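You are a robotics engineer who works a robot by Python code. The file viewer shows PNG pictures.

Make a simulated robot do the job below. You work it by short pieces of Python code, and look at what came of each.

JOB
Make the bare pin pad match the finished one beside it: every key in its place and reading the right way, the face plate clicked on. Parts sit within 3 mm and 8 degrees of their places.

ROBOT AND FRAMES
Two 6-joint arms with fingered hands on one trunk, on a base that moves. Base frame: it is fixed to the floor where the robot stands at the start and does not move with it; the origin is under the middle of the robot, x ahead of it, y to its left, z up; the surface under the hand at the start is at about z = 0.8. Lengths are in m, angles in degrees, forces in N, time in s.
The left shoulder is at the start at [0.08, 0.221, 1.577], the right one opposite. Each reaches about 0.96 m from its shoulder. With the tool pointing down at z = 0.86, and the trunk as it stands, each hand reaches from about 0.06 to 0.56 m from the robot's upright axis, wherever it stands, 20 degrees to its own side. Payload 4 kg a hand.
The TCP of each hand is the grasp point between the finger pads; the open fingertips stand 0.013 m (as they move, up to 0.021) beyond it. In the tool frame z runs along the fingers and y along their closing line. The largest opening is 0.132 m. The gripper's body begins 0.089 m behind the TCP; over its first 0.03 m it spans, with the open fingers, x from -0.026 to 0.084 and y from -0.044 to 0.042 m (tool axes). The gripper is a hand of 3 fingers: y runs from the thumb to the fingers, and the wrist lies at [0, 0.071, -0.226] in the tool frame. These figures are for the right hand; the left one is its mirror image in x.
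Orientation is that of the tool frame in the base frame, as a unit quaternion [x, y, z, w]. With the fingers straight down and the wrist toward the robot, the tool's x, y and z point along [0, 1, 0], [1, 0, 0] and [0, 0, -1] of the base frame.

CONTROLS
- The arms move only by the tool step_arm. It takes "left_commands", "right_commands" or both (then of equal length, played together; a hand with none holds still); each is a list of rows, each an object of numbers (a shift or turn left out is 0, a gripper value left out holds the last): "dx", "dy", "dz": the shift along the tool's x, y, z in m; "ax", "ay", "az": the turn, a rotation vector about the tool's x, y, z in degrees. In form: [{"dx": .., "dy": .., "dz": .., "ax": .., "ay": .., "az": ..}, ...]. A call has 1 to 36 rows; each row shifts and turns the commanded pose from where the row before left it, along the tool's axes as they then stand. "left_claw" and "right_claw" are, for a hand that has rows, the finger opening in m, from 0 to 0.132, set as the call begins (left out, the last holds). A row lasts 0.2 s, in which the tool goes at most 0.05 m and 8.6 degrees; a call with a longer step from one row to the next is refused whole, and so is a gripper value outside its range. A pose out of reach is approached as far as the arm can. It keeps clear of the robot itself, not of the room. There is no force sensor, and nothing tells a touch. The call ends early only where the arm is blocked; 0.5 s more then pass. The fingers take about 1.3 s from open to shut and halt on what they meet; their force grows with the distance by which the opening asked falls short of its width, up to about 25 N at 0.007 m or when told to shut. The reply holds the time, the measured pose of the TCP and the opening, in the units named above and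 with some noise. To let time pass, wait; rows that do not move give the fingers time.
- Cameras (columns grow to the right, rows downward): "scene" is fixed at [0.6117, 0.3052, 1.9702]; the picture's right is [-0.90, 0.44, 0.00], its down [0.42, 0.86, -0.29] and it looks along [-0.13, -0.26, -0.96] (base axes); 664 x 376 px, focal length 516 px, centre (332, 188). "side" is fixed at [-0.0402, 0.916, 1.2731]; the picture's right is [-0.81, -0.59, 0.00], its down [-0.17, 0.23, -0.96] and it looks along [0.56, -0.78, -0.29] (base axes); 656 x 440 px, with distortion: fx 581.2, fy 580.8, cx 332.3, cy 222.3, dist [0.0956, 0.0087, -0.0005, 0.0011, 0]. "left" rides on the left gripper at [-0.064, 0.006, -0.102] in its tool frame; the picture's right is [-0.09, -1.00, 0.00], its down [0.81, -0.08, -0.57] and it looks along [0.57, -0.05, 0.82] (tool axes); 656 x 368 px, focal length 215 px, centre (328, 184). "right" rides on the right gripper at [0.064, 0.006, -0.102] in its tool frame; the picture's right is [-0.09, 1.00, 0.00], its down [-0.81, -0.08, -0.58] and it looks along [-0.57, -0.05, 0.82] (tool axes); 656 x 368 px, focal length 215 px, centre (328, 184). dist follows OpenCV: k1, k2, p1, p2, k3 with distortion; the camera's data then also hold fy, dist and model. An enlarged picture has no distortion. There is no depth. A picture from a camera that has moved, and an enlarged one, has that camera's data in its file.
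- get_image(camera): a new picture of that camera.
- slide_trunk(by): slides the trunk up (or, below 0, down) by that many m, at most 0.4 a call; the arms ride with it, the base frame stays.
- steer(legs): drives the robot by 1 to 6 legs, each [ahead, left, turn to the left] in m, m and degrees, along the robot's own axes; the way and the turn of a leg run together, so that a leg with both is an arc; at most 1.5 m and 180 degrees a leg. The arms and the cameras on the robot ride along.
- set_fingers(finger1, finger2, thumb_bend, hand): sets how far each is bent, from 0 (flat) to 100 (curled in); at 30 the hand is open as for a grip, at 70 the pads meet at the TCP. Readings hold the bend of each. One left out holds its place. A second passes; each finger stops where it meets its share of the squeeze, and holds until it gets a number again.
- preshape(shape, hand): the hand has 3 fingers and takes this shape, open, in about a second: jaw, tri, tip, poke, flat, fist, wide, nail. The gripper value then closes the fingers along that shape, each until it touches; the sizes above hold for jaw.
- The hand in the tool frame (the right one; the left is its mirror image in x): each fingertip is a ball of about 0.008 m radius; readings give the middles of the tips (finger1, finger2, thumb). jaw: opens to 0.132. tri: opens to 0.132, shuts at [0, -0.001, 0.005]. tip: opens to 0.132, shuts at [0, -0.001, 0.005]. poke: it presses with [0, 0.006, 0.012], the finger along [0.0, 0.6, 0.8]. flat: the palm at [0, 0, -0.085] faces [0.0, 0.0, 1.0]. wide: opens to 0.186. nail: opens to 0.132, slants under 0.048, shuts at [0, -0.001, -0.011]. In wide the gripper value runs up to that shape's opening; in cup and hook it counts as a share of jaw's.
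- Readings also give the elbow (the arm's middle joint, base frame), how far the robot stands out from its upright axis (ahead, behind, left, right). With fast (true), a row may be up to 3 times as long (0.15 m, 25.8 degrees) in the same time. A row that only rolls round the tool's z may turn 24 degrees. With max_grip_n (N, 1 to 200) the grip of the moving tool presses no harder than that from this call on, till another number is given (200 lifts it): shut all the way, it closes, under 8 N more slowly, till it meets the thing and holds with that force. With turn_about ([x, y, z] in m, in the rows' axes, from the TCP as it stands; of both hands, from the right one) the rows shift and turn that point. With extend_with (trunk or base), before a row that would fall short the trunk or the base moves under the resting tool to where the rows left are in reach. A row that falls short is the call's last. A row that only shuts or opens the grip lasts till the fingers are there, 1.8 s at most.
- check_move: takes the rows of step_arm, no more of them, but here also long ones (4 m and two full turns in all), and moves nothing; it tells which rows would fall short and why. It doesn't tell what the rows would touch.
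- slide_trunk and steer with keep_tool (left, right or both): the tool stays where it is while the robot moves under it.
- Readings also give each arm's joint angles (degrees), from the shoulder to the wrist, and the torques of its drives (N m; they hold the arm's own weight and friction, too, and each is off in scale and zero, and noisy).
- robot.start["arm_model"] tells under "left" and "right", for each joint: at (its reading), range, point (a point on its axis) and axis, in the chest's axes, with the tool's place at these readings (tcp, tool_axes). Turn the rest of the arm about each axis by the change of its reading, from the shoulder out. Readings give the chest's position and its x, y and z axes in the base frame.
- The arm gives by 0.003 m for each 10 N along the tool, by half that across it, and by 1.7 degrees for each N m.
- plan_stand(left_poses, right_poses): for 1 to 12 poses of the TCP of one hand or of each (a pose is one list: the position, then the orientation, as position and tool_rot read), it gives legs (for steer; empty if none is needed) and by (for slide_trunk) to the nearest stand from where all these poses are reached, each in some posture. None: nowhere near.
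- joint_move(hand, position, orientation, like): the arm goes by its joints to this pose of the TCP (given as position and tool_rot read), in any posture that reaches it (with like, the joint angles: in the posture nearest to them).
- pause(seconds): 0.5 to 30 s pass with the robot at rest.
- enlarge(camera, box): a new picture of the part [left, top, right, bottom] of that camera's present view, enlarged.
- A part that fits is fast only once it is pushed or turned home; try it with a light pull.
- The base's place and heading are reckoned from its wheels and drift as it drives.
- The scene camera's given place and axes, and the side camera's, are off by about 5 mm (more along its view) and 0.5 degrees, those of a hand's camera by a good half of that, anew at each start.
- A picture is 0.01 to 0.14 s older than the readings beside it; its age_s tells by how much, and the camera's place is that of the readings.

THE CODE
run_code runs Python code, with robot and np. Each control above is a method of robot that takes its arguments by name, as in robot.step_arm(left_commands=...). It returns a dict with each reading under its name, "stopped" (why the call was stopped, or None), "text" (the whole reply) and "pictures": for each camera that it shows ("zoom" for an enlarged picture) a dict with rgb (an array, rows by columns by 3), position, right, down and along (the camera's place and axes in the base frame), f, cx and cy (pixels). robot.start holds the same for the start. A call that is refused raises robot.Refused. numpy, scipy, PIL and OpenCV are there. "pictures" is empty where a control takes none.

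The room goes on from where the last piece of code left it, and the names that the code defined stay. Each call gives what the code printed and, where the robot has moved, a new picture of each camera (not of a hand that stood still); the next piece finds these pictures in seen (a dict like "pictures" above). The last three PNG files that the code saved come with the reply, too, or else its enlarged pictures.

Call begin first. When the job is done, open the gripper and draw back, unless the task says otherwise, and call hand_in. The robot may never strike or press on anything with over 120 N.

Request:
begin()

```text
The code runs in /workdir/runs/start0.
clock: 0.0
left_position: [0.4417, 0.5939, 0.986]
left_tool_rot: [0.707, 0.707, 0.0, -0.001]
left_finger_gap: 0.1323
left_shape: jaw
left_bend: [30.0, 30.0, 30.0]
left_fingertips: [[-0.0118, 0.073, 0.0047], [0.0123, 0.0734, 0.0046], [-0.0008, -0.0747, 0.0035]]
left_joint angles: [40.9, 31.9, 0.0, 53.4, -27.6, -114.9, -46.0]
left_joint torques: [0.15, 18.74, -0.18, 5.96, -0.3, -0.35, 0.09]
left_elbow: [0.2553, 0.3734, 1.2786]
right_position: [0.6197, -0.2831, 0.9857]
right_tool_rot: [0.707, 0.707, 0.0, -0.001]
right_finger_gap: 0.1319
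right_shape: jaw
right_bend: [30.0, 30.0, 30.0]
right_fingertips: [[0.0114, 0.0737, 0.0055], [-0.0126, 0.074, 0.0045], [0.0003, -0.0752, 0.0038]]
right_joint angles: [5.8, 43.7, 0.0, 32.5, -4.2, -115.9, -6.3]
right_joint torques: [-1.63, 23.89, 1.46, 8.05, 0.04, -0.46, -0.03]
right_elbow: [0.3628, -0.2478, 1.332]
trunk travel left (down, up): [-0.829, 0.011]
robot x, y, heading: [-0.0007, 0.0, -0.0]
stands out: [0.748, 0.29, 0.65, 0.325]
chest position: [0.0055, 0.0004, 1.5761]
chest axes: [[1.0, 0.0, -0.0032], [0.0, 1.0, -0.0008], [0.0032, 0.0008, 1.0]]
at 0 s; pictures: scene, right, left, side
```

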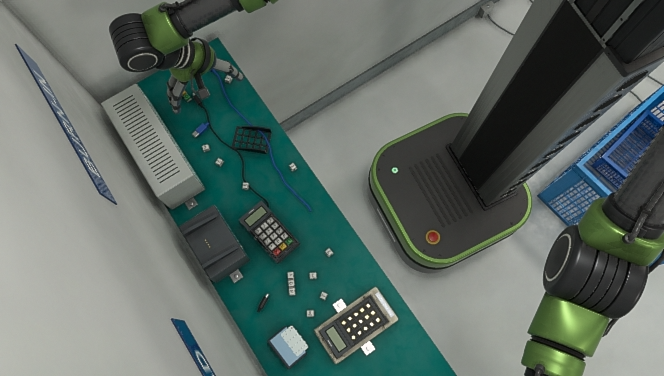

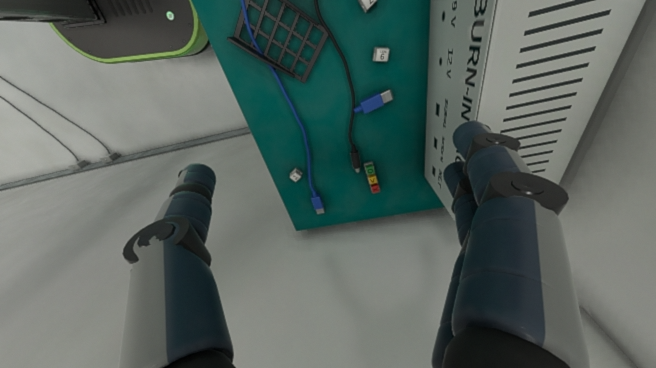

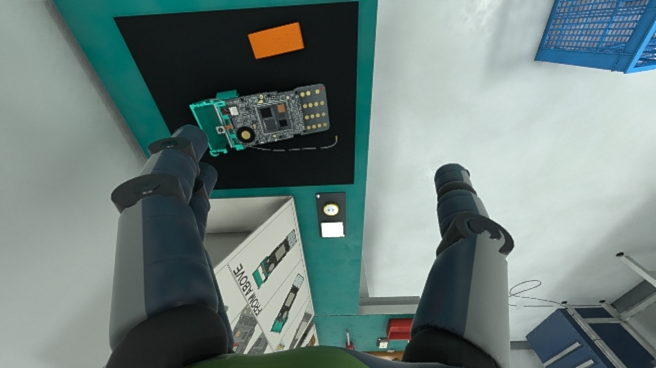

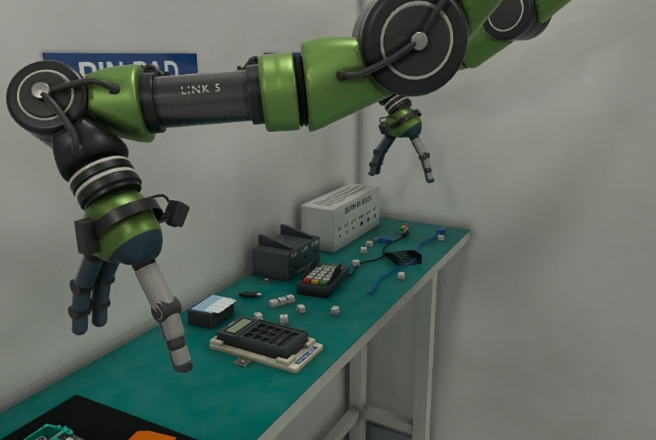

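```python
from PIL import Image
print(robot.start.keys())
for k,v in robot.start['pictures'].items():
    print(k,{a:b for a,b in v.items() if a!='rgb'})
print(robot.start['arm_model'])
def sv(p,name):
    Image.fromarray(np.asarray(p['rgb']).astype(np.uint8)).save(name)
for i,b in enumerate([[300,270,410,376],[225,185,335,295],[180,105,310,215]]):
    r=robot.enlarge(camera='scene',box=b)
    p=r['pictures']['zoom']; print({a:b for a,b in p.items() if a!='rgb'},p['rgb'].shape)
    sv(p,f'z{i}.png')
```

```text
dict_keys(['stopped', 'text', 'clock', 'left_position', 'left_tool_rot', 'left_finger_gap', 'left_shape', 'left_bend', 'left_fingertips', 'left_joint angles', 'left_joint torques', 'left_elbow', 'right_position', 'right_tool_rot', 'right_finger_gap', 'right_shape', 'right_bend', 'right_fingertips', 'right_joint angles', 'right_joint torques', 'right_elbow', 'trunk travel left (down, up)', 'robot x, y, heading', 'stands out', 'chest position', 'chest axes', 'pictures', 'arm_model'])
scene {'position': array([0.6117, 0.3052, 1.9702]), 'right': array([-0.8972,  0.4417,  0.    ]), 'down': array([ 0.4225,  0.8582, -0.2914]), 'along': array([-0.1287, -0.2615, -0.9566]), 'f': 516.5, 'cx': 332.0, 'cy': 188.0, 'age_s': 0.028}
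right {'position': array([ 0.6251, -0.2175,  1.0879]), 'right': array([ 9.958e-01, -9.210e-02, -3.000e-04]), 'down': array([-0.0752, -0.8144,  0.5754]), 'along': array([-0.0532, -0.5729, -0.8179]), 'f': 214.7, 'cx': 328.0, 'cy': 184.0, 'age_s': 0.034}
left {'position': array([0.4483, 0.5298, 1.0856]), 'right': array([-9.957e-01, -9.250e-02,  9.000e-04]), 'down': array([-0.0752,  0.815 ,  0.5745]), 'along': array([-0.0539,  0.572 , -0.8185]), 'f': 214.7, 'cx': 328.0, 'cy': 184.0, 'age_s': 0.049}
side {'position': array([-0.0402,  0.916 ,  1.2731]), 'right': array([-0.8109, -0.5852,  0.    ]), 'down': array([-0.1695,  0.2349, -0.9571]), 'along': array([ 0.5601, -0.7761, -0.2897]), 'f': 581.2, 'cx': 332.3, 'cy': 222.3, 'fy': 580.8, 'dist': array([ 0.0956,  0.0087, -0.0005,  0.0011,  0.    ]), 'model': 'radial', 'age_s': 0.034}
{'left': {'at': [40.9, 31.91, 0.0, 53.41, -27.55, -114.87, -45.98], 'range': [[-107.0, 107.0], [-66.0, 124.0], [0.0, 0.0], [2.0, 147.0], [-164.0, 164.0], [-115.0, 115.0], [-172.0, 172.0]], 'point': [[0.0746, 0.2195, 0.1042], [0.075, 0.2195, 0.0006], [0.1202, 0.2585, -0.0948], [0.2501, 0.3706, -0.297], [0.3303, 0.4401, -0.3435], [0.5056, 0.5919, -0.3617], [0.4609, 0.5919, -0.4156]], 'axis': [[-0.0032, -0.0008, 1.0], [0.6547, -0.7558, 0.0015], [0.0, 0.0, 0.0], [0.6547, -0.7558, 0.0015], [-0.7536, -0.6526, 0.0786], [0.5535, -0.6944, -0.4598], [0.6387, -0.0004, 0.7694]], 'slides': [False, False, False, False, False, False, False], 'tcp': [0.4361, 0.592, -0.5877], 'tool_axes': [[-0.0002, 1.0, 0.0008], [1.0, 0.0002, 0.0053], [0.0053, 0.0008, -1.0]]}, 'right': {'at': [5.85, 43.72, 0.0, 32.47, -4.16, -115.88, -6.31], 'range': [[-107.0, 107.0], [-66.0, 124.0], [0.0, 0.0], [2.0, 147.0], [-164.0, 164.0], [-115.0, 115.0], [-172.0, 172.0]], 'point': [[0.0746, -0.2222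, 0.1038], [0.075, -0.2221, 0.0002], [0.1526, -0.23, -0.0809], [0.3608, -0.2511, -0.2437], [0.4578, -0.261, -0.3064], [0.6826, -0.2839, -0.3612], [0.6379, -0.2839, -0.4151]], 'axis': [[0.0032, 0.0008, -1.0], [-0.1018, -0.9948, -0.0011], [0.0, 0.0, 0.0], [-0.1018, -0.9948, -0.0011], [0.9668, -0.0987, -0.2357], [-0.0846, -0.994, 0.0693], [-0.6389, 0.0007, -0.7693]], 'slides': [False, False, False, False, False, False, False], 'tcp': [0.613, -0.2837, -0.5872], 'tool_axes': [[0.0, 1.0, 0.0009], [1.0, 0.0, 0.005], [0.005, 0.0009, -1.0]]}}
{'position': array([0.6117, 0.3052, 1.9702]), 'right': array([-0.8972,  0.4417,  0.    ]), 'down': array([ 0.4225,  0.8582, -0.2914]), 'along': array([-0.1287, -0.2615, -0.9566]), 'f': 1832.2, 'cx': 250.4, 'cy': -290.9, 'age_s': 0.028} (376, 664, 3)
{'position': array([0.6117, 0.3052, 1.9702]), 'right': array([-0.8972,  0.4417,  0.    ]), 'down': array([ 0.4225,  0.8582, -0.2914]), 'along': array([-0.1287, -0.2615, -0.9566]), 'f': 1765.6, 'cx': 509.7, 'cy': 10.3, 'age_s': 0.028} (376, 664, 3)
{'position': array([0.6117, 0.3052, 1.9702]), 'right': array([-0.8972,  0.4417,  0.    ]), 'down': array([ 0.4225,  0.8582, -0.2914]), 'along': array([-0.1287, -0.2615, -0.9566]), 'f': 1765.6, 'cx': 629.4, 'cy': 283.7, 'age_s': 0.028} (376, 664, 3)
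at 0 s; pictures: z0.png, z1.png, z2.png
```

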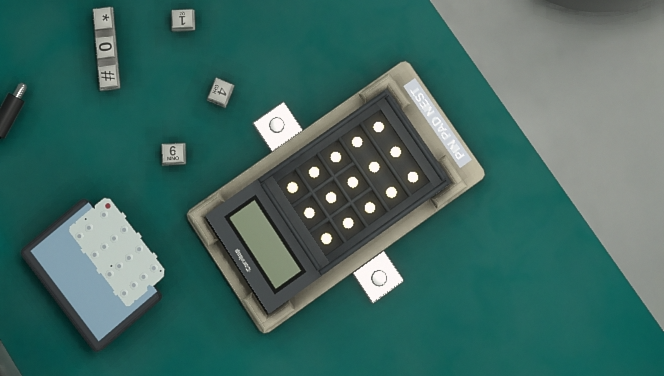

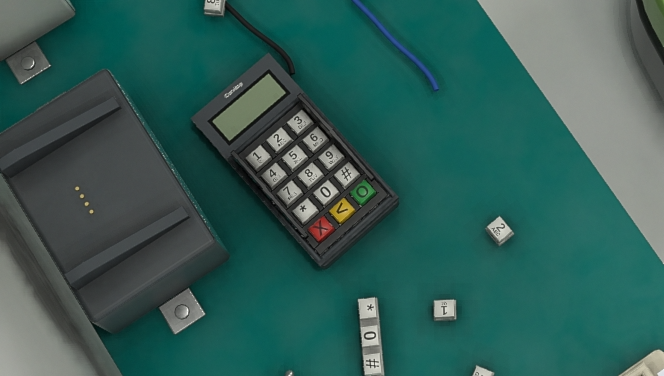

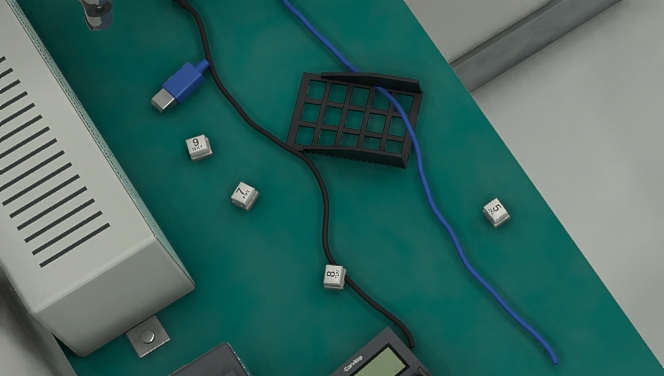

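```python
def zoom(cam,box,name):
    r=robot.enlarge(camera=cam,box=box)
    p=r['pictures']['zoom']; sv(p,name); return p
def zc(cam,u,v,w,name):
    W,H={'scene':(664,376),'side':(656,440)}.get(cam,(656,368))
    h=w*H/W
    l=min(max(u-w/2,0),W-w); t=min(max(v-h/2,0),H-h)
    return zoom(cam,[int(l),int(t),int(l+w),int(t+h)],name)
p0=zc('scene',252,140,100,'z0.png')
p1=zc('scene',270,232,110,'z1.png')
p2=zc('scene',355,327,120,'z2.png')
```

```text
at 0 s; pictures: z0.png, z1.png, z2.png
```

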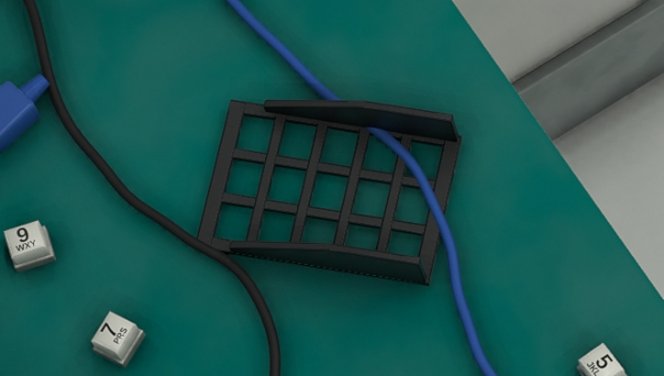

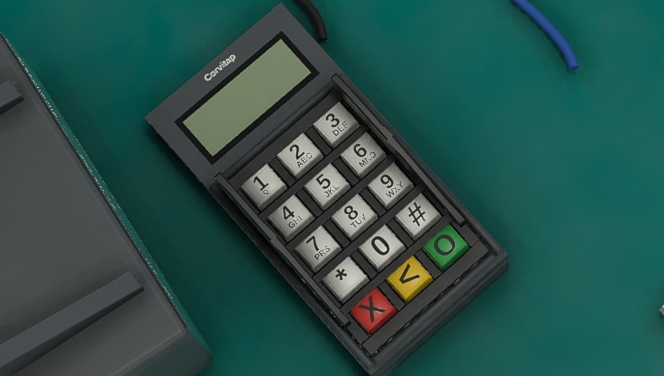

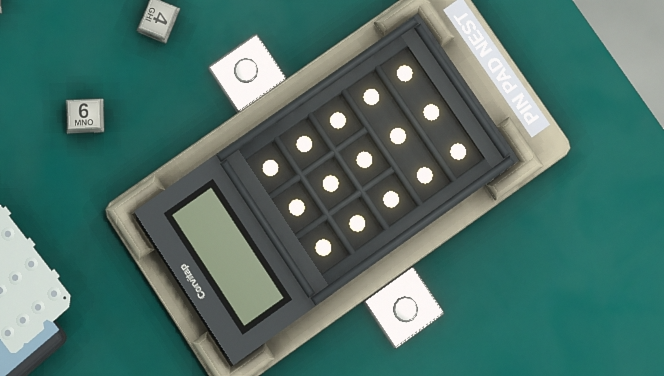

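```python
p3=zc('side',270,335,150,'z0.png')
p4=zc('side',390,255,150,'z1.png')
p5=zc('right',330,110,360,'z2.png')
```

```text
at 0 s; pictures: z0.png, z1.png, z2.png
```

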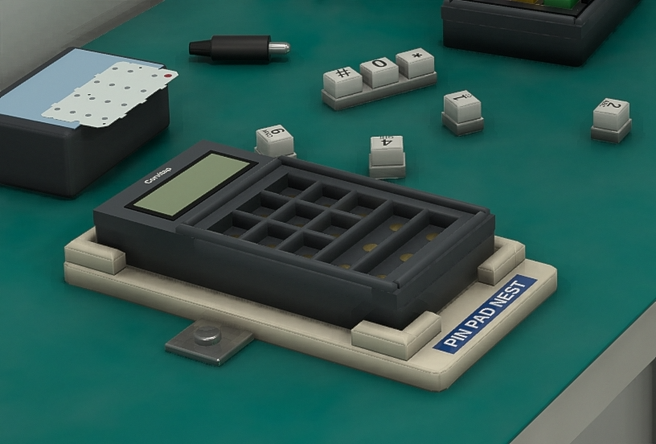

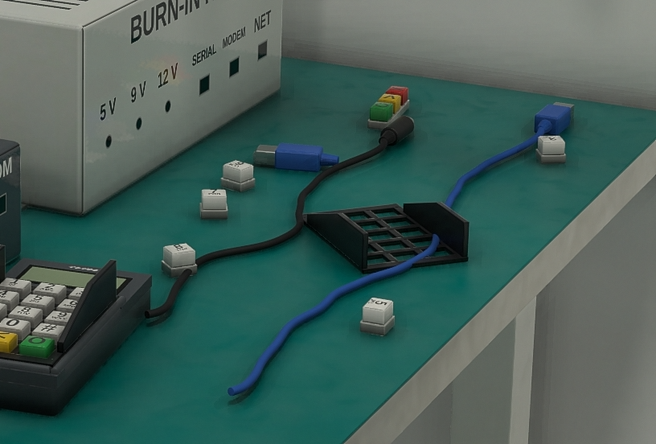

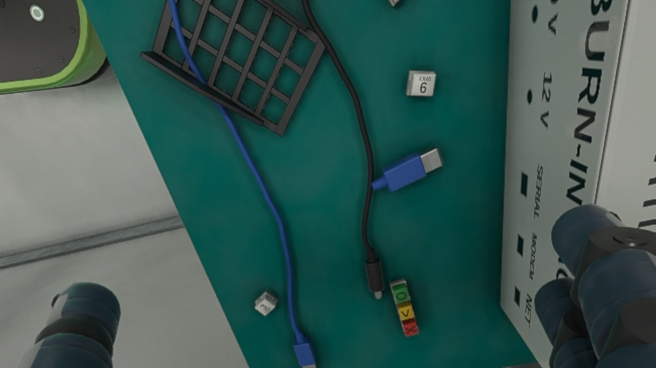

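```python
import cv2, json
from scipy.spatial.transform import Rotation as Rot
np.set_printoptions(precision=4,suppress=True,linewidth=160)
def ray(p,u,v):
    fx=p['f']; fy=p.get('fy',fx)
    if p.get('dist') is not None:
        K=np.array([[fx,0,p['cx']],[0,fy,p['cy']],[0,0,1.]])
        x,y=cv2.undistortPoints(np.array([[[u,v]]],float),K,np.array(p['dist'])).ravel()
    else:
        x=(u-p['cx'])/fx; y=(v-p['cy'])/fy
    d=np.array(p['along'])+x*np.array(p['right'])+y*np.array(p['down'])
    return np.array(p['position']),d/np.linalg.norm(d)
def onz(p,u,v,z):
    o,d=ray(p,u,v); return o+d*(z-o[2])/d[2]
def proj(p,X):
    X=np.atleast_2d(X)-np.array(p['position'])
    z=X@np.array(p['along'])
    return np.stack([p['cx']+p['f']*(X@np.array(p['right']))/z,p['cy']+p.get('fy',p['f'])*(X@np.array(p['down']))/z],1)
def tri(*obs):
    A=np.zeros((3,3));b=np.zeros(3);rs=[]
    for p,u,v in obs:
        o,d=ray(p,u,v);M=np.eye(3)-np.outer(d,d);A+=M;b+=M@o;rs.append((o,M))
    X=np.linalg.solve(A,b)
    return X,[round(float(np.linalg.norm(M@(X-o))),4) for o,M in rs]
print('6',tri((p2,84,114),(p3,273,133)))
print('4',tri((p2,158,18),(p3,386,142)))
print('9',tri((p0,27,240),(p4,237,165),(p5,422,83)))
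print('7',tri((p0,115,334),(p4,214,194)))
print('5',tri((p0,600,365),(p4,377,304)))
print('disp corner',tri((p2,170,213),(p3,213,153)),tri((p2,244,324),(p3,132,205)),tri((p2,283,298),(p3,168,215)))
S=robot.start['pictures']['scene']
for n,(u,v) in dict(k1=(313,275),k2=(329,252),k3=(228,79),k4=(323,296),k5=(293,167),k6=(310,313),k7=(219,162),k8=(246,186),k9=(206,148),s0=(291,283),sc=(188,97),plate=(252,140),fin=(270,232),bare=(358,323)).items():
    print(n,onz(S,u,v,0.81))
for uv in [(270,168),(297,208),(323,247),(405,73),(431,112),(458,151)]: print(onz(p2,*uv,0.82))
for uv in [(413,0),(664,255)]: pass
print(onz(S,217,38,0.8),onz(S,455,374,0.8),onz(S,141,82,.8),onz(S,266,374,.8))
```

```text
6 (array([0.6245, 0.2237, 0.8143]), [0.0003, 0.0003])
4 (array([0.5819, 0.203 , 0.8142]), [0.0005, 0.0005])
9 (array([ 0.6827, -0.2401,  0.8107]), [0.0024, 0.001, 0.0019])
7 (array([ 0.6671, -0.19  ,  0.8116]), [0.0013, 0.0013])
5 (array([ 0.5155, -0.1014,  0.812 ]), [0.0007, 0.0007])
disp corner (array([0.6104, 0.2726, 0.8289]), [0.0006, 0.0006]) (array([0.6033, 0.322 , 0.8294]), [0.0001, 0.0001]) (array([0.5859, 0.3203, 0.8299]), [0.0001, 0.0001])
k1 [0.5834 0.1515 0.81  ]
k2 [0.5286 0.1209 0.81  ]
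k3 [ 0.5635 -0.3838  0.81  ]
k4 [0.5835 0.2029 0.81  ]
k5 [ 0.5158 -0.0997  0.81  ]
k6 [0.625  0.2232 0.81  ]
k7 [ 0.6688 -0.1891  0.81  ]
k8 [ 0.6348 -0.1057  0.81  ]
k9 [ 0.6831 -0.236   0.81  ]
s0 [0.6349 0.1459 0.81  ]
sc [ 0.6719 -0.3816  0.81  ]
plate [ 0.5755 -0.2061  0.81  ]
fin [0.6294 0.0198 0.81  ]
bare [0.5404 0.2884 0.81  ]
[0.5684 0.2748 0.82  ]
[0.5657 0.2929 0.82  ]
[0.5633 0.3103 0.82  ]
[0.5046 0.2659 0.82  ]
[0.5023 0.2837 0.82  ]
[0.4997 0.3015 0.82  ]
[ 0.5424 -0.5122  0.8   ] [0.402  0.4736 0.8   ] [ 0.7636 -0.479   0.8   ] [0.7639 0.2954 0.8   ]
at 0 s; pictures: none, as the robot has not moved
```

```python
import time
def show(r,h='left'):
    print({k:r[k] for k in r if k.startswith(h) or k in('stopped','clock')})
r=robot.preshape(shape='nail',hand='left'); show(r)
r=robot.step_arm(left_commands=[{}]*6,left_claw=0.012); show(r)
print(r['text'])
pa=zc('side',135,340,160,'z0.png')
pb=zc('left',328,150,300,'z1.png')
r=robot.preshape(shape='tip',hand='left'); show(r)
r=robot.step_arm(left_commands=[{}]*8,left_claw=0.012); show(r)
pa=zc('side',135,340,160,'z2.png')
```

```text
{'stopped': None, 'clock': 0.9, 'left_position': [0.4421, 0.5937, 0.9862], 'left_tool_rot': [0.707, 0.707, -0.001, -0.001], 'left_finger_gap': 0.1323, 'left_shape': 'nail', 'left_bend': [30.0, 30.0, 30.0], 'left_fingertips': [[-0.0118, 0.073, 0.0047], [0.0123, 0.0734, 0.0046], [-0.0008, -0.0747, 0.0035]], 'left_joint angles': [40.9, 32.1, 0.0, 53.1, -27.6, -114.8, -46.0], 'left_joint torques': [0.04, 18.93, -0.14, 6.1, -0.31, -0.34, 0.09], 'left_elbow': [0.255, 0.3737, 1.2781]}
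{'stopped': None, 'clock': 5.0, 'left_position': [0.4407, 0.5933, 0.9859], 'left_tool_rot': [0.707, 0.707, -0.001, -0.001], 'left_finger_gap': 0.0119, 'left_shape': 'nail', 'left_bend': [72.0, 72.0, 53.0], 'left_fingertips': [[-0.0116, 0.0144, -0.0119], [0.0123, 0.0145, -0.0114], [0.0002, -0.0149, -0.0117]], 'left_joint angles': [40.9, 31.6, 0.0, 54.1, -27.7, -115.3, -46.2], 'left_joint torques': [0.01, 18.29, -0.13, 6.17, -0.37, -0.43, 0.06], 'left_elbow': [0.2534, 0.372, 1.2774], "left joints allow a turn about the tool's z of": [120.0, 0.0]}
clock: 5.0
left_position: [0.4407, 0.5933, 0.9859]
left_tool_rot: [0.707, 0.707, -0.001, -0.001]
left_finger_gap: 0.0119
left_shape: nail
left_bend: [72.0, 72.0, 53.0]
left_fingertips: [[-0.0116, 0.0144, -0.0119], [0.0123, 0.0145, -0.0114], [0.0002, -0.0149, -0.0117]]
left_joint angles: [40.9, 31.6, 0.0, 54.1, -27.7, -115.3, -46.2]
left_joint torques: [0.01, 18.29, -0.13, 6.17, -0.37, -0.43, 0.06]
left_elbow: [0.2534, 0.372, 1.2774]
right_position: [0.618, -0.2811, 0.9851]
right_tool_rot: [0.707, 0.707, -0.001, 0.0]
right_finger_gap: 0.1319
right_shape: jaw
right_bend: [30.0, 30.0, 30.0]
right_fingertips: [[0.0114, 0.0737, 0.0055], [-0.0126, 0.074, 0.0045], [0.0003, -0.0752, 0.0038]]
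right_joint angles: [5.9, 43.6, 0.0, 32.6, -4.2, -116.0, -6.3]
right_joint torques: [-2.15, 23.68, 1.66, 8.29, 0.09, -0.5, -0.07]
right_elbow: [0.3628, -0.2478, 1.332]
left joints allow a turn about the tool's z of: [120.0, 0.0]
trunk travel left (down, up): [-0.829, 0.011]
robot x, y, heading: [-0.0007, 0.0, -0.0]
stands out: [0.748, 0.29, 0.649, 0.325]
chest position: [0.0055, 0.0003, 1.5761]
chest axes: [[1.0, 0.0, -0.0031], [0.0, 1.0, -0.0008], [0.0031, 0.0008, 1.0]]
{'stopped': None, 'clock': 5.9, 'left_position': [0.4408, 0.5934, 0.9861], 'left_tool_rot': [0.707, 0.707, -0.001, -0.001], 'left_finger_gap': 0.1296, 'left_shape': 'tip', 'left_bend': [33.0, 33.0, 30.0], 'left_fingertips': [[-0.0132, 0.0709, 0.0058], [0.012, 0.0697, 0.006], [-0.0004, -0.0718, 0.0059]], 'left_joint angles': [40.9, 31.6, 0.0, 54.1, -27.7, -115.3, -46.3], 'left_joint torques': [0.18, 19.05, -0.24, 5.94, -0.29, -0.32, 0.1], 'left_elbow': [0.2534, 0.372, 1.2774]}
{'stopped': None, 'clock': 9.7, 'left_position': [0.4408, 0.5934, 0.986], 'left_tool_rot': [0.707, 0.707, -0.001, -0.001], 'left_finger_gap': 0.0117, 'left_shape': 'tip', 'left_bend': [66.0, 66.0, 67.0], 'left_fingertips': [[-0.0116, 0.0145, 0.0051], [0.0118, 0.0142, 0.005], [0.0003, -0.0155, 0.0048]], 'left_joint angles': [40.9, 31.6, 0.0, 54.1, -27.7, -115.3, -46.3], 'left_joint torques': [0.21, 18.7, -0.22, 6.05, -0.3, -0.34, 0.13], 'left_elbow': [0.2534, 0.372, 1.2774], "left joints allow a turn about the tool's z of": [120.0, 0.0]}
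at 10 s; pictures: scene, left, side, z0.png, z1.png, z2.png
```

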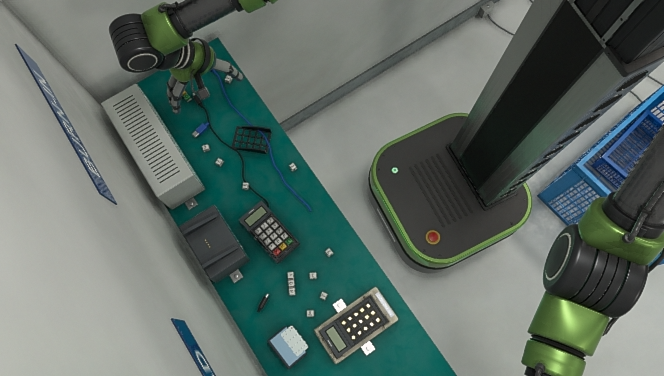

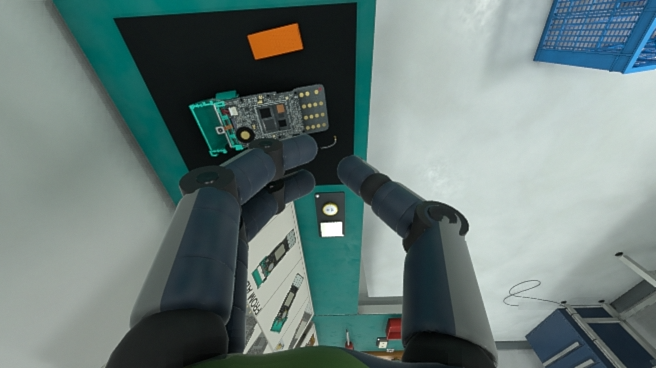

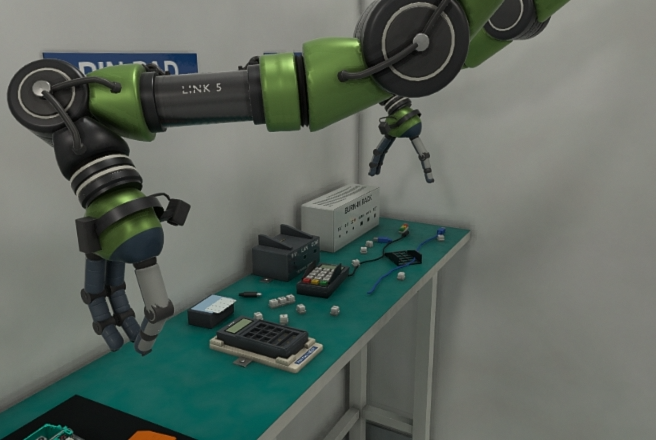

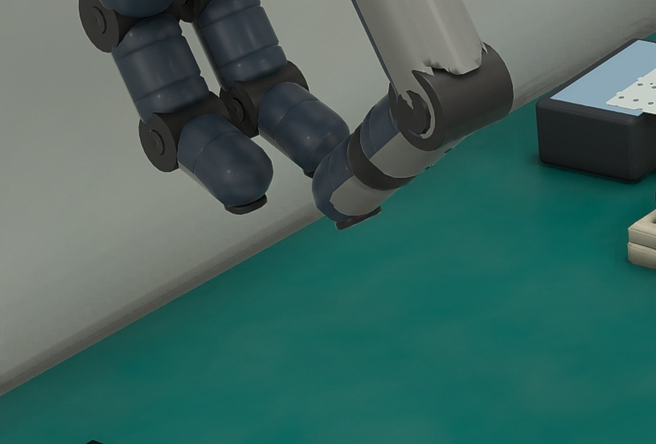

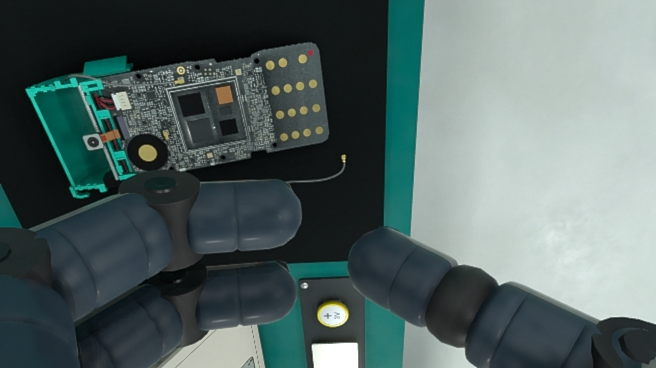

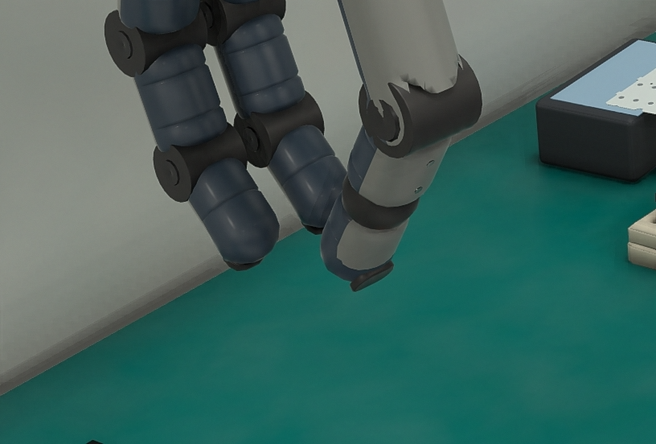

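```python
from scipy.optimize import least_squares
AM=robot.start['arm_model']
R0=np.array([[0,1,0],[1,0,0],[0,0,-1.]])
def Rz(a): return Rot.from_euler('z',a,degrees=True).as_matrix()
def Rdown(psi): return Rz(psi)@R0
def fk(h,q):
    m=AM[h]; R=np.eye(3); t=np.zeros(3); pts=[]
    for i in range(7):
        a=np.array(m['axis'][i]); pt=np.array(m['point'][i])
        pts.append(R@pt+t)
        if np.linalg.norm(a)<.5: continue
        Ri=Rot.from_rotvec(a/np.linalg.norm(a)*np.radians(q[i]-m['at'][i])).as_matrix()
        t=t+R@(pt-Ri@pt); R=R@Ri
    return R@np.array(m['tcp'])+t, R@np.array(m['tool_axes']).T, np.array(pts)
idx=[0,1,3,4,5,6]
def ik(h,P,Rt,chest,q0):
    rg=np.array(AM[h]['range'])[idx]
    def f(x):
        q=np.zeros(7);q[idx]=x
        p,R,_=fk(h,q)
        return np.r_[(p+chest-P)*3,Rot.from_matrix(R@Rt.T).as_rotvec()]
    x0=np.clip(np.array(q0)[idx],rg[:,0]+.01,rg[:,1]-.01)
    s=least_squares(f,x0,bounds=(rg[:,0],rg[:,1]),max_nfev=40)
    q=np.zeros(7);q[idx]=s.x
    return q,np.linalg.norm(s.fun)
t0=time.time()
for h,P in [('left',[.55,.29,.84]),('right',[.55,.29,.84]),('right',[.62,-.2,.82])]:
  for cz in [1.576,1.40]:
    print(h,P,cz)
    for sgn in (1,-1):
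        q=AM[h]['at']
        for psi in range(0,271,30):
            q,e=ik(h,np.array(P),Rdown(sgn*psi),np.array([.005,0,cz]),q)
            print('  ',sgn*psi,np.round(q[idx]),round(e,3), np.round(fk(h,q)[2][5]+[.005,0,cz],2))
print(time.time()-t0)
```

```text
left [0.55, 0.29, 0.84] 1.576
   0 [  7.  41.  12.  -5. -91.  -6.] 0.067 [0.6  0.29 1.08]
   30 [ 11.  40.  12.  12. -89.  15.] 0.06 [0.59 0.32 1.08]
   60 [ 15.  40.  12.  27. -82.  34.] 0.025 [0.58 0.35 1.07]
   90 [ 17.  43.   2.  42. -66.  48.] 0.026 [0.56 0.36 1.06]
   120 [ 17.  41.   2.  55. -51.  64.] 0.094 [0.54 0.36 1.04]
   150 [ 15.  39.   2.  66. -31.  80.] 0.156 [0.53 0.34 1.03]
   180 [ 10.  38.   2.  59.  -8. 113.] 0.19 [0.53 0.3  1.02]
   210 [  4.  39.   2. 111.  18.  88.] 0.18 [0.54 0.25 1.02]
   240 [  1.  40.   2. 118.  41. 108.] 0.131 [0.55 0.22 1.04]
   270 [ -0.  42.   2. 130.  58. 123.] 0.064 [0.57 0.22 1.05]
   0 [  7.  41.  12.  -5. -91.  -6.] 0.067 [0.6  0.29 1.08]
   -30 [  4.  40.  12. -21. -86. -26.] 0.043 [0.6  0.25 1.08]
   -60 [  1.  34.  21. -35. -80. -47.] 0.0 [0.59 0.23 1.07]
   -90 [ -0.  22.  43. -43. -71. -74.] 0.0 [0.55 0.22 1.07]
   -120 [   1.   14.   55.  -43.  -54. -100.] 0.0 [0.51 0.23 1.07]
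   -150 [   5.    9.   61.  -27.  -37. -138.] 0.0 [0.49 0.25 1.07]
   -180 [   3.    8.   61.  -10.  -29. -172.] 0.146 [0.48 0.24 1.06]
   -210 [  15.   39.    2. -114.   31. -100.] 0.156 [0.53 0.34 1.03]
   -240 [  17.   41.    2. -125.   51. -116.] 0.094 [0.54 0.36 1.04]
   -270 [  17.   43.    2. -138.   66. -132.] 0.026 [0.56 0.36 1.06]
left [0.55, 0.29, 0.84] 1.4
   0 [   7.   47.   23.   -5. -115.   -8.] 0.194 [0.69 0.3  1.02]
   30 [  11.   43.   31.   13. -115.   21.] 0.195 [0.67 0.33 1.02]
   60 [  14.   23.   68.   32. -115.   56.] 0.101 [0.59 0.34 1.04]
   90 [  17.   17.   81.   40. -107.   83.] 0.0 [0.55 0.36 1.07]
   120 [ 17.  11.  89.  39. -90. 107.] 0.0 [0.51 0.35 1.07]
   150 [ 15.   6.  95.  28. -73. 134.] 0.0 [0.49 0.33 1.07]
   180 [ 10.   4.  99.   7. -63. 169.] 0.0 [0.48 0.29 1.07]
   210 [ 21.   1.  99.  11. -57. 172.] 0.378 [0.44 0.36 1.04]
   240 [ 35.  -9.  99.  24. -42. 172.] 0.758 [0.35 0.4  0.98]
   270 [ -0.  14.  86. 140.  97.  84.] 0.0 [0.55 0.22 1.07]
   0 [   7.   47.   23.   -5. -115.   -8.] 0.194 [0.69 0.3  1.02]
   -30 [   5.   29.   56.  -25. -115.  -41.] 0.165 [0.63 0.27 1.03]
   -60 [   1.   19.   78.  -38. -114.  -72.] 0.0 [0.59 0.23 1.07]
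   -90 [ -0.  14.  86. -40. -97. -96.] 0.0 [0.55 0.22 1.07]
   -120 [   1.    8.   93.  -34.  -80. -122.] 0.0 [0.51 0.23 1.07]
   -150 [   5.    4.   98.  -17.  -66. -153.] 0.0 [0.49 0.25 1.07]
   -180 [   1.    3.   99.   -8.  -61. -172.] 0.202 [0.48 0.23 1.06]
   -210 [ -12.   -4.   99.  -17.  -50. -172.] 0.6 [0.43 0.15 1.02]
   -240 [ -24.  -16.   96.  -35.  -27. -172.] 0.943 [0.32 0.12 0.93]
   -270 [  17.   17.   81. -140.  107.  -97.] 0.0 [0.55 0.36 1.07]
right [0.55, 0.29, 0.84] 1.576
   0 [-44.  48.  12.  27. -78.  34.] 0.464 [0.5  0.18 1.15]
   30 [-46.  49.  12.  10. -85.  13.] 0.498 [0.49 0.2  1.16]
   60 [-49.  49.  12.  -7. -86.  -9.] 0.5 [0.47 0.22 1.16]
   90 [-51.  48.  12. -24. -80. -31.] 0.471 [0.45 0.23 1.15]
   120 [-52.  47.  12. -38. -69. -50.] 0.417 [0.43 0.23 1.14]
   150 [-53.  46.  12. -48. -54. -69.] 0.35 [0.42 0.23 1.13]
   180 [-52.  45.  12. -54. -36. -89.] 0.288 [0.43 0.21 1.12]
   210 [ -49.   44.   12.  -41.  -17. -125.] 0.248 [0.44 0.19 1.11]
   240 [ -46.   44.   12. -146.   15.  -44.] 0.245 [0.46 0.17 1.11]
   270 [ -44.   44.   12. -126.   33.  -87.] 0.279 [0.48 0.16 1.12]
   0 [-44.  48.  12.  27. -78.  34.] 0.464 [0.5  0.18 1.15]
   -30 [-43.  47.  12.  40. -67.  53.] 0.406 [0.5  0.17 1.14]
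   -60 [-43.  46.  12.  50. -51.  72.] 0.339 [0.5  0.16 1.13]
   -90 [-44.  44.  12.  54. -33.  93.] 0.279 [0.48 0.16 1.12]
   -120 [-46.  44.  12.  34. -15. 136.] 0.245 [0.46 0.18 1.11]
   -150 [-49.  44.  12. 139.  17.  55.] 0.248 [0.44 0.19 1.11]
   -180 [-52.  45.  12. 126.  36.  91.] 0.288 [0.43 0.21 1.12]
   -210 [-53.  46.  12. 132.  54. 111.] 0.351 [0.42 0.23 1.13]
   -240 [-52.  47.  12. 142.  69. 130.] 0.417 [0.43 0.23 1.14]
   -270 [-51.  48.  12. 156.  80. 149.] 0.472 [0.45 0.23 1.15]
right [0.55, 0.29, 0.84] 1.4
   0 [-44.  59.  12.  27. -94.  40.] 0.236 [0.55 0.23 1.1 ]
   30 [ -46.   60.   12.   11. -102.   15.] 0.276 [0.54 0.25 1.1 ]
   60 [ -49.   60.   12.   -7. -102.  -11.] 0.279 [0.52 0.27 1.11]
   90 [-51.  59.  12. -24. -96. -36.] 0.245 [0.49 0.29 1.1 ]
   120 [-53.  59.  12. -36. -84. -59.] 0.181 [0.47 0.3  1.09]
   150 [-53.  58.  12. -43. -68. -80.] 0.101 [0.47 0.29 1.08]
   180 [ -52.   57.   12.  -42.  -49. -105.] 0.025 [0.47 0.28 1.07]
   210 [ -49.   61.    2.  -27.  -28. -140.] 0.018 [0.49 0.26 1.06]
   240 [ -52.   60.    2.  -13.  -22. -172.] 0.203 [0.47 0.27 1.05]
   270 [ -56.   54.    2.  -33.   -9. -172.] 0.554 [0.41 0.27 0.99]
   0 [-44.  59.  12.  27. -94.  40.] 0.236 [0.55 0.23 1.1 ]
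   -30 [-42.  58.  12.  38. -81.  62.] 0.168 [0.56 0.21 1.09]
   -60 [-42.  57.  12.  44. -65.  84.] 0.088 [0.56 0.21 1.08]
   -90 [-43.  57.  12.  40. -46. 111.] 0.014 [0.55 0.22 1.07]
   -120 [-46.  61.   2.  21. -26. 150.] 0.022 [0.52 0.23 1.06]
   -150 [-42.  59.   2.  16. -20. 172.] 0.263 [0.54 0.2  1.05]
   -180 [-38.  53.   2.  37.  -5. 172.] 0.604 [0.54 0.14 0.98]
   -210 [-53.  58.  12. 137.  68. 100.] 0.101 [0.47 0.29 1.08]
   -240 [-53.  59.  12. 144.  84. 121.] 0.181 [0.47 0.3  1.09]
   -270 [-51.  59.  12. 156.  96. 144.] 0.245 [0.49 0.29 1.1 ]
right [0.62, -0.2, 0.82] 1.576
   0 [ -2.  42.  12.   1. -88.   2.] 0.224 [ 0.62 -0.2   1.09]
   30 [ -5.  42.  12. -16. -85. -19.] 0.211 [ 0.61 -0.17  1.09]
   60 [ -8.  41.  12. -31. -77. -38.] 0.171 [ 0.6  -0.15  1.08]
   90 [ -9.  39.  12. -44. -64. -56.] 0.11 [ 0.59 -0.14  1.07]
   120 [ -9.  38.  12. -54. -47. -73.] 0.044 [ 0.57 -0.14  1.06]
   150 [ -7.  41.   2. -68. -25. -84.] 0.004 [ 0.56 -0.16  1.04]
   180 [  -3.   41.    2.  -29.   -4. -149.] 0.027 [ 0.56 -0.2   1.04]
   210 [   2.   41.    2. -111.   21.  -93.] 0.01 [ 0.56 -0.24  1.04]
   240 [   4.   38.   12. -125.   44. -104.] 0.034 [ 0.57 -0.26  1.05]
   270 [   5.   39.   12. -134.   62. -121.] 0.1 [ 0.59 -0.27  1.07]
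   0 [ -2.  42.  12.   1. -88.   2.] 0.224 [ 0.62 -0.2   1.09]
   -30 [  1.  42.  12.  18. -84.  22.] 0.207 [ 0.61 -0.23  1.09]
   -60 [  4.  41.  12.  33. -75.  41.] 0.162 [ 0.6  -0.25  1.08]
   -90 [  5.  39.  12.  46. -62.  59.] 0.1 [ 0.59 -0.27  1.07]
   -120 [  4.  38.  12.  55. -44.  76.] 0.034 [ 0.57 -0.26  1.05]
   -150 [  2.  41.   2.  69. -21.  87.] 0.01 [ 0.56 -0.24  1.04]
   -180 [ -3.  41.   2. 151.   4.  31.] 0.027 [ 0.56 -0.2   1.04]
   -210 [ -7.  41.   2. 112.  25.  96.] 0.003 [ 0.56 -0.16  1.04]
   -240 [ -9.  38.  12. 126.  47. 107.] 0.044 [ 0.57 -0.14  1.06]
   -270 [ -9.  39.  12. 136.  64. 124.] 0.11 [ 0.59 -0.14  1.07]
right [0.62, -0.2, 0.82] 1.4
   0 [  -2.   46.   28.    1. -115.    2.] 0.019 [ 0.7  -0.2   1.04]
   30 [  -5.   42.   36.  -17. -115.  -27.] 0.013 [ 0.68 -0.16  1.04]
   60 [  -8.   34.   51.  -32. -109.  -56.] 0.0 [ 0.66 -0.14  1.05]
   90 [-10.  27.  62. -40. -96. -82.] 0.0 [ 0.62 -0.13  1.05]
   120 [  -9.   20.   73.  -38.  -80. -108.] 0.0 [ 0.58 -0.14  1.05]
   150 [  -7.   16.   80.  -25.  -64. -138.] 0.0 [ 0.56 -0.16  1.05]
   180 [  -4.   13.   83.   -6.  -56. -172.] 0.05 [ 0.55 -0.19  1.04]
   210 [ -15.   11.   80.  -14.  -49. -172.] 0.47 [ 0.52 -0.1   1.01]
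   240 [   5.   55.    2. -133.   57.  -91.] 0.261 [ 0.68 -0.28  1.  ]
   270 [   6.   57.    2. -138.   75. -113.] 0.178 [ 0.68 -0.28  1.02]
   0 [  -2.   46.   28.    1. -115.    2.] 0.019 [ 0.7  -0.2   1.04]
   -30 [   1.   41.   39.   20. -115.   32.] 0.008 [ 0.68 -0.24  1.04]
   -60 [   4.   33.   52.   34. -108.   60.] 0.0 [ 0.66 -0.26  1.05]
   -90 [  5.  26.  64.  40. -94.  86.] 0.0 [ 0.62 -0.27  1.05]
   -120 [  4.  20.  74.  36. -77. 113.] 0.0 [ 0.58 -0.26  1.05]
   -150 [  2.  15.  81.  22. -62. 144.] 0.0 [ 0.56 -0.24  1.05]
   -180 [  1.  13.  82.   7. -56. 172.] 0.116 [ 0.55 -0.23  1.04]
   -210 [ 12.  10.  80.  16. -47. 172.] 0.532 [ 0.52 -0.31  1.  ]
   -240 [-10.  56.   2. 133.  60.  95.] 0.248 [ 0.67 -0.12  1.01]
   -270 [-10.  57.   2. 139.  77. 116.] 0.165 [ 0.68 -0.12  1.02]
4.926576375961304
at 10 s; pictures: none, as the robot has not moved
```

```python
def ik(h,P,Rt,chest,q0):
    rg=np.radians(np.array(AM[h]['range'])[idx])
    def f(x):
        q=np.zeros(7);q[idx]=np.degrees(x)
        p,R,_=fk(h,q)
        return np.r_[(p+chest-P)*3,Rot.from_matrix(R@Rt.T).as_rotvec()]
    x0=np.clip(np.radians(np.array(q0)[idx]),rg[:,0]+.01,rg[:,1]-.01)
    x0[2]=max(x0[2],0.5)
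    s=least_squares(f,x0,bounds=(rg[:,0],rg[:,1]),max_nfev=80)
    q=np.zeros(7);q[idx]=np.degrees(s.x)
    return q,np.linalg.norm(s.fun)
ST={'r':r}
def upd(r):
    ST['r']=r
    if r.get('stopped'): print('STOPPED:',r['stopped'])
    return r
def pose(h,r=None):
    r=r or ST['r']
    return np.array(r[h+'_position']),Rot.from_quat(r[h+'_tool_rot']).as_matrix()
def yaw(R): return np.degrees(np.arctan2(R[1,1],R[0,1]))
def mkrows(p0,Ra,p1,Rb,step=0.03,astep=7,rv=None,nmin=1):
    if rv is None: rv=Rot.from_matrix(Ra.T@Rb).as_rotvec()
    n=int(max(nmin,np.ceil(np.linalg.norm(p1-p0)/step-1e-6),np.ceil(np.degrees(np.linalg.norm(rv))/astep)))
    rows=[];R=Ra.copy();dR=Rot.from_rotvec(rv/n).as_matrix();a=np.degrees(rv/n)
    for i in range(n):
        d=R.T@(p1-p0)/n
        rows.append(dict(dx=float(d[0]),dy=float(d[1]),dz=float(d[2]),ax=float(a[0]),ay=float(a[1]),az=float(a[2])))
        R=R@dR
    return rows
def play(h,rows,claw=None,**kw):
    for i in range(0,len(rows),36):
        a={h+'_commands':rows[i:i+36]}
        if claw is not None: a[h+'_claw']=float(claw)
        r=upd(robot.step_arm(**a,**kw))
        if r['stopped']: break
    return r
def goto(h,P=None,R=None,step=0.03,astep=7,claw=None,rv=None,**kw):
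    p0,Ra=pose(h)
    P=p0 if P is None else np.array(P,float); R=Ra if R is None else R
    r=play(h,mkrows(p0,Ra,P,R,step,astep,rv),claw,**kw)
    return r
def st(h):
    p,R=pose(h); r=ST['r']
    print(h,p,'yaw %.2f'%yaw(R),'z',R[:,2],'gap',r[h+'_finger_gap'],'q',r[h+'_joint angles'],'chest',r['chest position'],'t',r['clock'])
rows=mkrows(*pose('left'),np.array([.45,.42,1.0]),Rdown(-82))
print(robot.check_move(left_commands=rows)['text'])
rows=mkrows(*pose('right'),np.array([.52,-.28,1.0]),Rdown(90))
print(robot.check_move(right_commands=rows)['text'])
```

```text
every row is in reach
left fingertips at the last pose, as now bent (base frame): [[0.441, 0.404, 0.996], [0.464, 0.407, 0.996], [0.448, 0.434, 0.997]]
right hand would fall short: row 1, 2, 3, 4, 5, 6, 7, 8, 9 (row 1: joint 5 at its end (1 is at the shoulder); short by 0.007 m and 5.0 degrees; another posture of the arm reaches the last pose; with extend_with the robot looks for a place from which the rows are in reach)
right fingertips at the last pose, as now bent (base frame): [[0.506, -0.207, 0.996], [0.53, -0.207, 0.996], [0.518, -0.356, 0.997]]
at 10 s; pictures: scene, side
```

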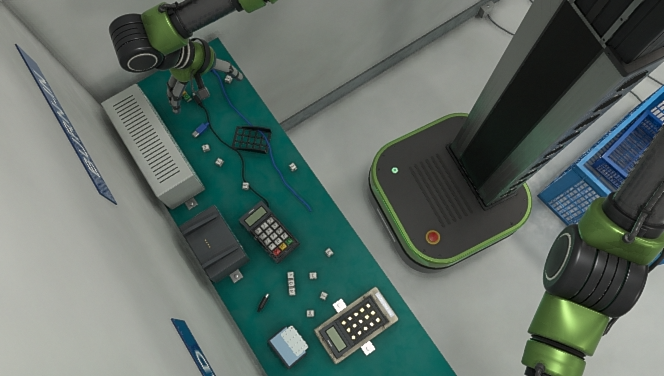

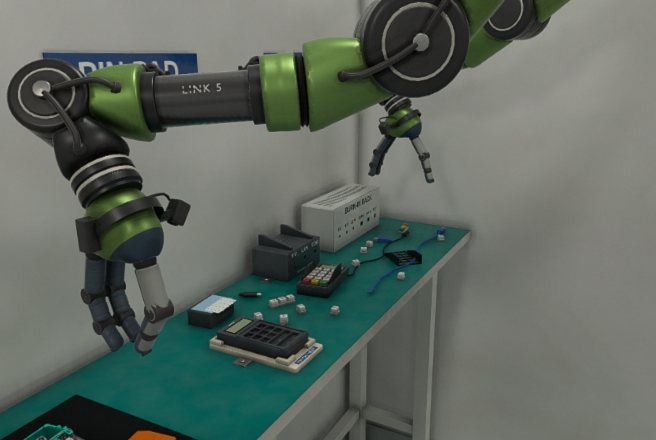

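```python
goto('left',[.47,.42,.98],Rdown(-82)); st('left')
p,R=pose('right')
rows=mkrows(p,R,p+[0,0,-.015],Rdown(90))
print(robot.check_move(right_commands=rows)['text'])
```

```text
left [0.4717 0.4187 0.9802] yaw -81.85 z [ 0.  0. -1.] gap 0.0117 q [17.8, 5.5, 0.0, 90.8, -39.3, -88.5, -101.3] chest [0.0037, 0.0004, 1.5763] t 13.6
every row is in reach
right fingertips at the last pose, as now bent (base frame): [[0.605, -0.209, 0.967], [0.629, -0.209, 0.967], [0.617, -0.358, 0.968]]
at 14 s; pictures: scene, left, side
```

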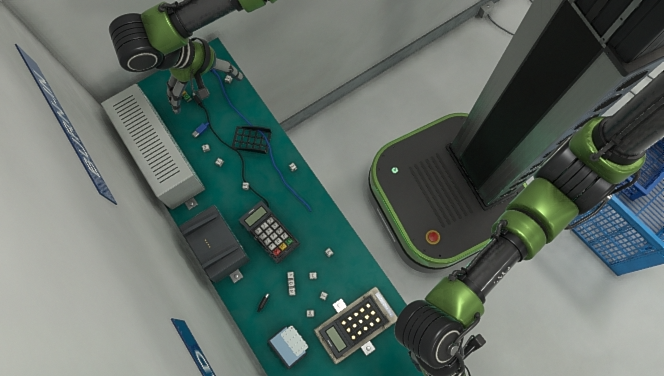

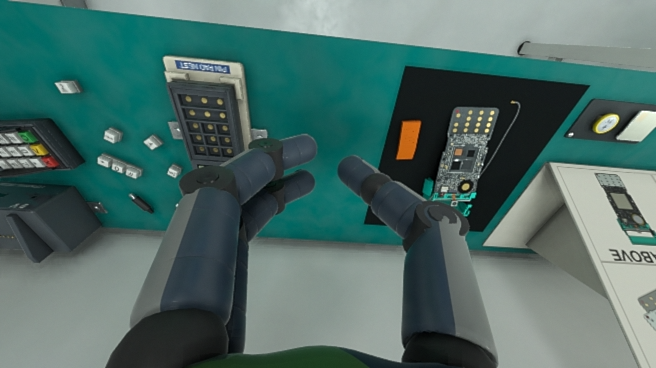

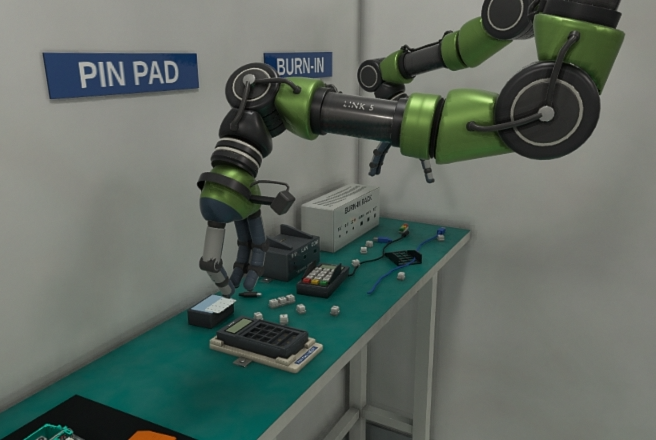

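```python
play('right',rows); st('right')
goto('right',[.56,-.28,.97],Rdown(98)); st('right')
r=upd(robot.slide_trunk(by=-0.09,keep_tool='both')); st('left'); st('right')
r=upd(robot.preshape(shape='tip',hand='left'))
goto('left',[.585,.295,.89],Rdown(-82),claw=0.10); st('left')
for i in range(3):
    r=upd(robot.pause(seconds=0.5)); st('left')
pL=zc('left',328,80,220,'z0.png')
```

```text
right [ 0.618  -0.2822  0.9713] yaw 90.00 z [ 0.004 -0.002 -1.   ] gap 0.1319 q [-0.9, 25.4, 0.0, 61.6, -40.1, -88.1, -87.0] chest [0.0032, 0.0019, 1.5771] t 17.6
right [ 0.5613 -0.2809  0.9712] yaw 97.91 z [ 0.0021 -0.0019 -1.    ] gap 0.1319 q [-1.2, 13.6, 0.0, 78.8, -39.8, -87.3, -96.4] chest [0.0029, 0.0019, 1.5772] t 18.7
left [0.4728 0.4197 0.9808] yaw -81.85 z [ 0.002   0.0001 -1.    ] gap 0.0117 q [17.7, 7.3, 0.0, 103.5, -40.0, -99.7, -110.5] chest [0.0044, 0.0006, 1.489] t 20.6
right [ 0.5605 -0.2808  0.9718] yaw 97.80 z [ 0.  0. -1.] gap 0.1319 q [-1.3, 14.3, 0.0, 92.7, -40.3, -98.6, -105.8] chest [0.0044, 0.0006, 1.489] t 20.6
left [0.5848 0.2938 0.8895] yaw -81.85 z [ 0.002   0.0001 -1.    ] gap 0.1007 q [0.3, 21.0, 0.0, 69.6, -39.8, -95.3, -84.2] chest [0.0048, 0.0002, 1.4897] t 24.1
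left [0.585  0.2939 0.8895] yaw -81.85 z [ 0.002   0.0001 -1.    ] gap 0.1007 q [0.3, 21.0, 0.0, 69.5, -39.8, -95.3, -84.2] chest [0.0047, 0.0002, 1.4897] t 24.6
left [0.5862 0.2929 0.8909] yaw -81.85 z [ 0.002   0.0001 -1.    ] gap 0.1007 q [0.3, 21.1, 0.0, 69.5, -39.8, -95.3, -84.2] chest [0.0047, 0.0003, 1.4897] t 25.1
left [0.5863 0.2929 0.8909] yaw -81.85 z [ 0.002   0.0001 -1.    ] gap 0.1007 q [0.3, 21.1, 0.0, 69.5, -39.8, -95.3, -84.2] chest [0.0047, 0.0002, 1.4897] t 25.7
at 26 s; pictures: scene, right, left, side, z0.png
```

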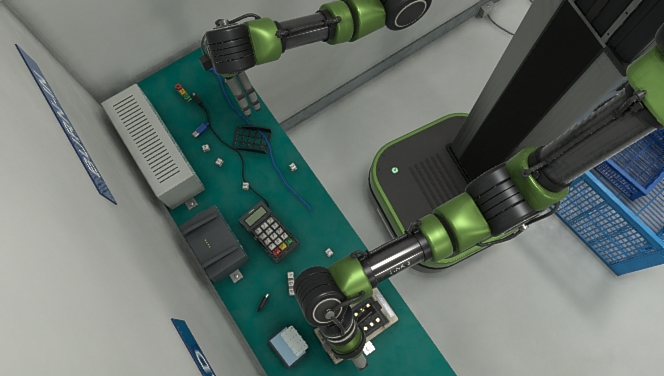

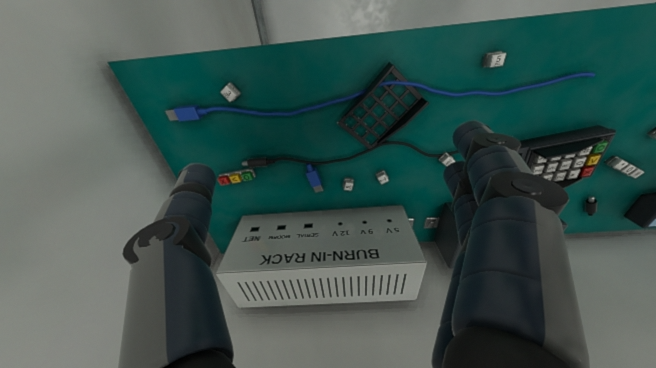

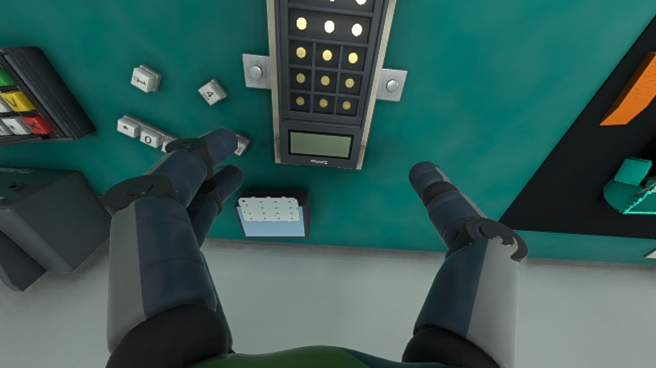

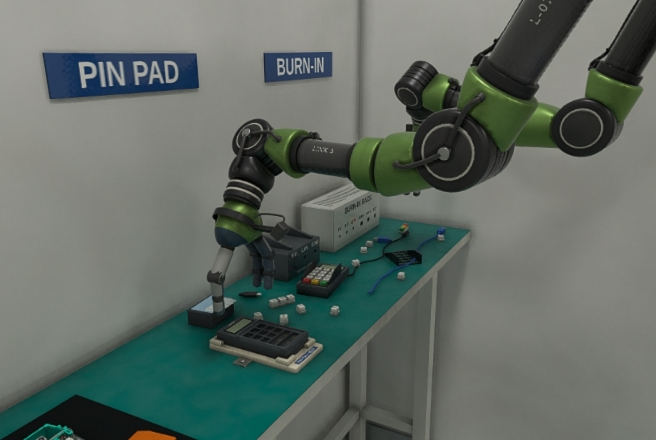

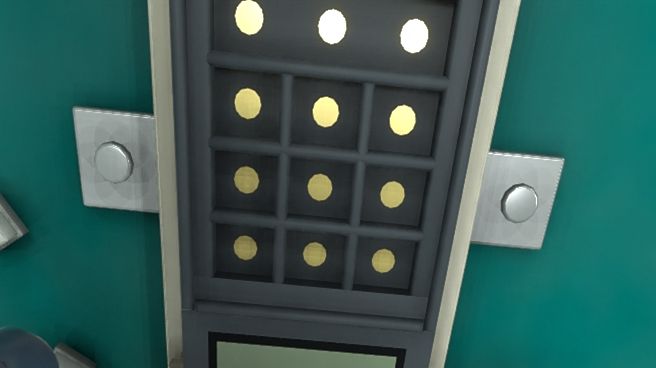

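```python
def zoomat(cam,X,wm,name=None,base=None):
    # enlarge round world point X with width wm (m)
    b=base or robot.get_image(camera=cam)['pictures'][cam]
    u,v=proj(b,X)[0]; z=(np.array(X)-b['position'])@b['along']
    H,W=b['rgb'].shape[:2]
    w=min(max(wm*b['f']/z,W/6.0),W); h=w*H/W
    l=min(max(u-w/2,0),W-w); t=min(max(v-h/2,0),H-h)
    r=robot.enlarge(camera=cam,box=[int(l),int(t),int(l+w),int(t+h)])
    p=r['pictures']['zoom']
    if name: sv(p,name)
    return p,r
p,r_=zoomat('left',[.535,.288,.82],.2,'z0.png')
print(r_.keys())
print(r_['text'])
r_=robot.get_image(camera='left'); print(r_['text'])
pp,RR=pose('left')
for q in (p,r_['pictures']['left']):
    print(RR.T@(q['position']-pp),RR.T@q['right'],RR.T@q['down'],RR.T@q['along'],q['f'],q['cx'],q['cy'])
```

```text
dict_keys(['stopped', 'text', '2.26 times; it has an f, cx and cy of its own', 'pictures'])
2.26 times; it has an f, cx and cy of its own
taken
[-0.0649  0.0044 -0.1002] [-0.0932 -0.9957  0.0005] [ 0.8154 -0.0766 -0.5737] [ 0.5713 -0.0531  0.8191] 485.8 309.9 416.2
[-0.0649  0.0044 -0.1002] [-0.0932 -0.9957  0.0005] [ 0.8154 -0.0766 -0.5737] [ 0.5713 -0.0531  0.8191] 214.7 328.0 184.0
at 26 s; pictures: z0.png
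```

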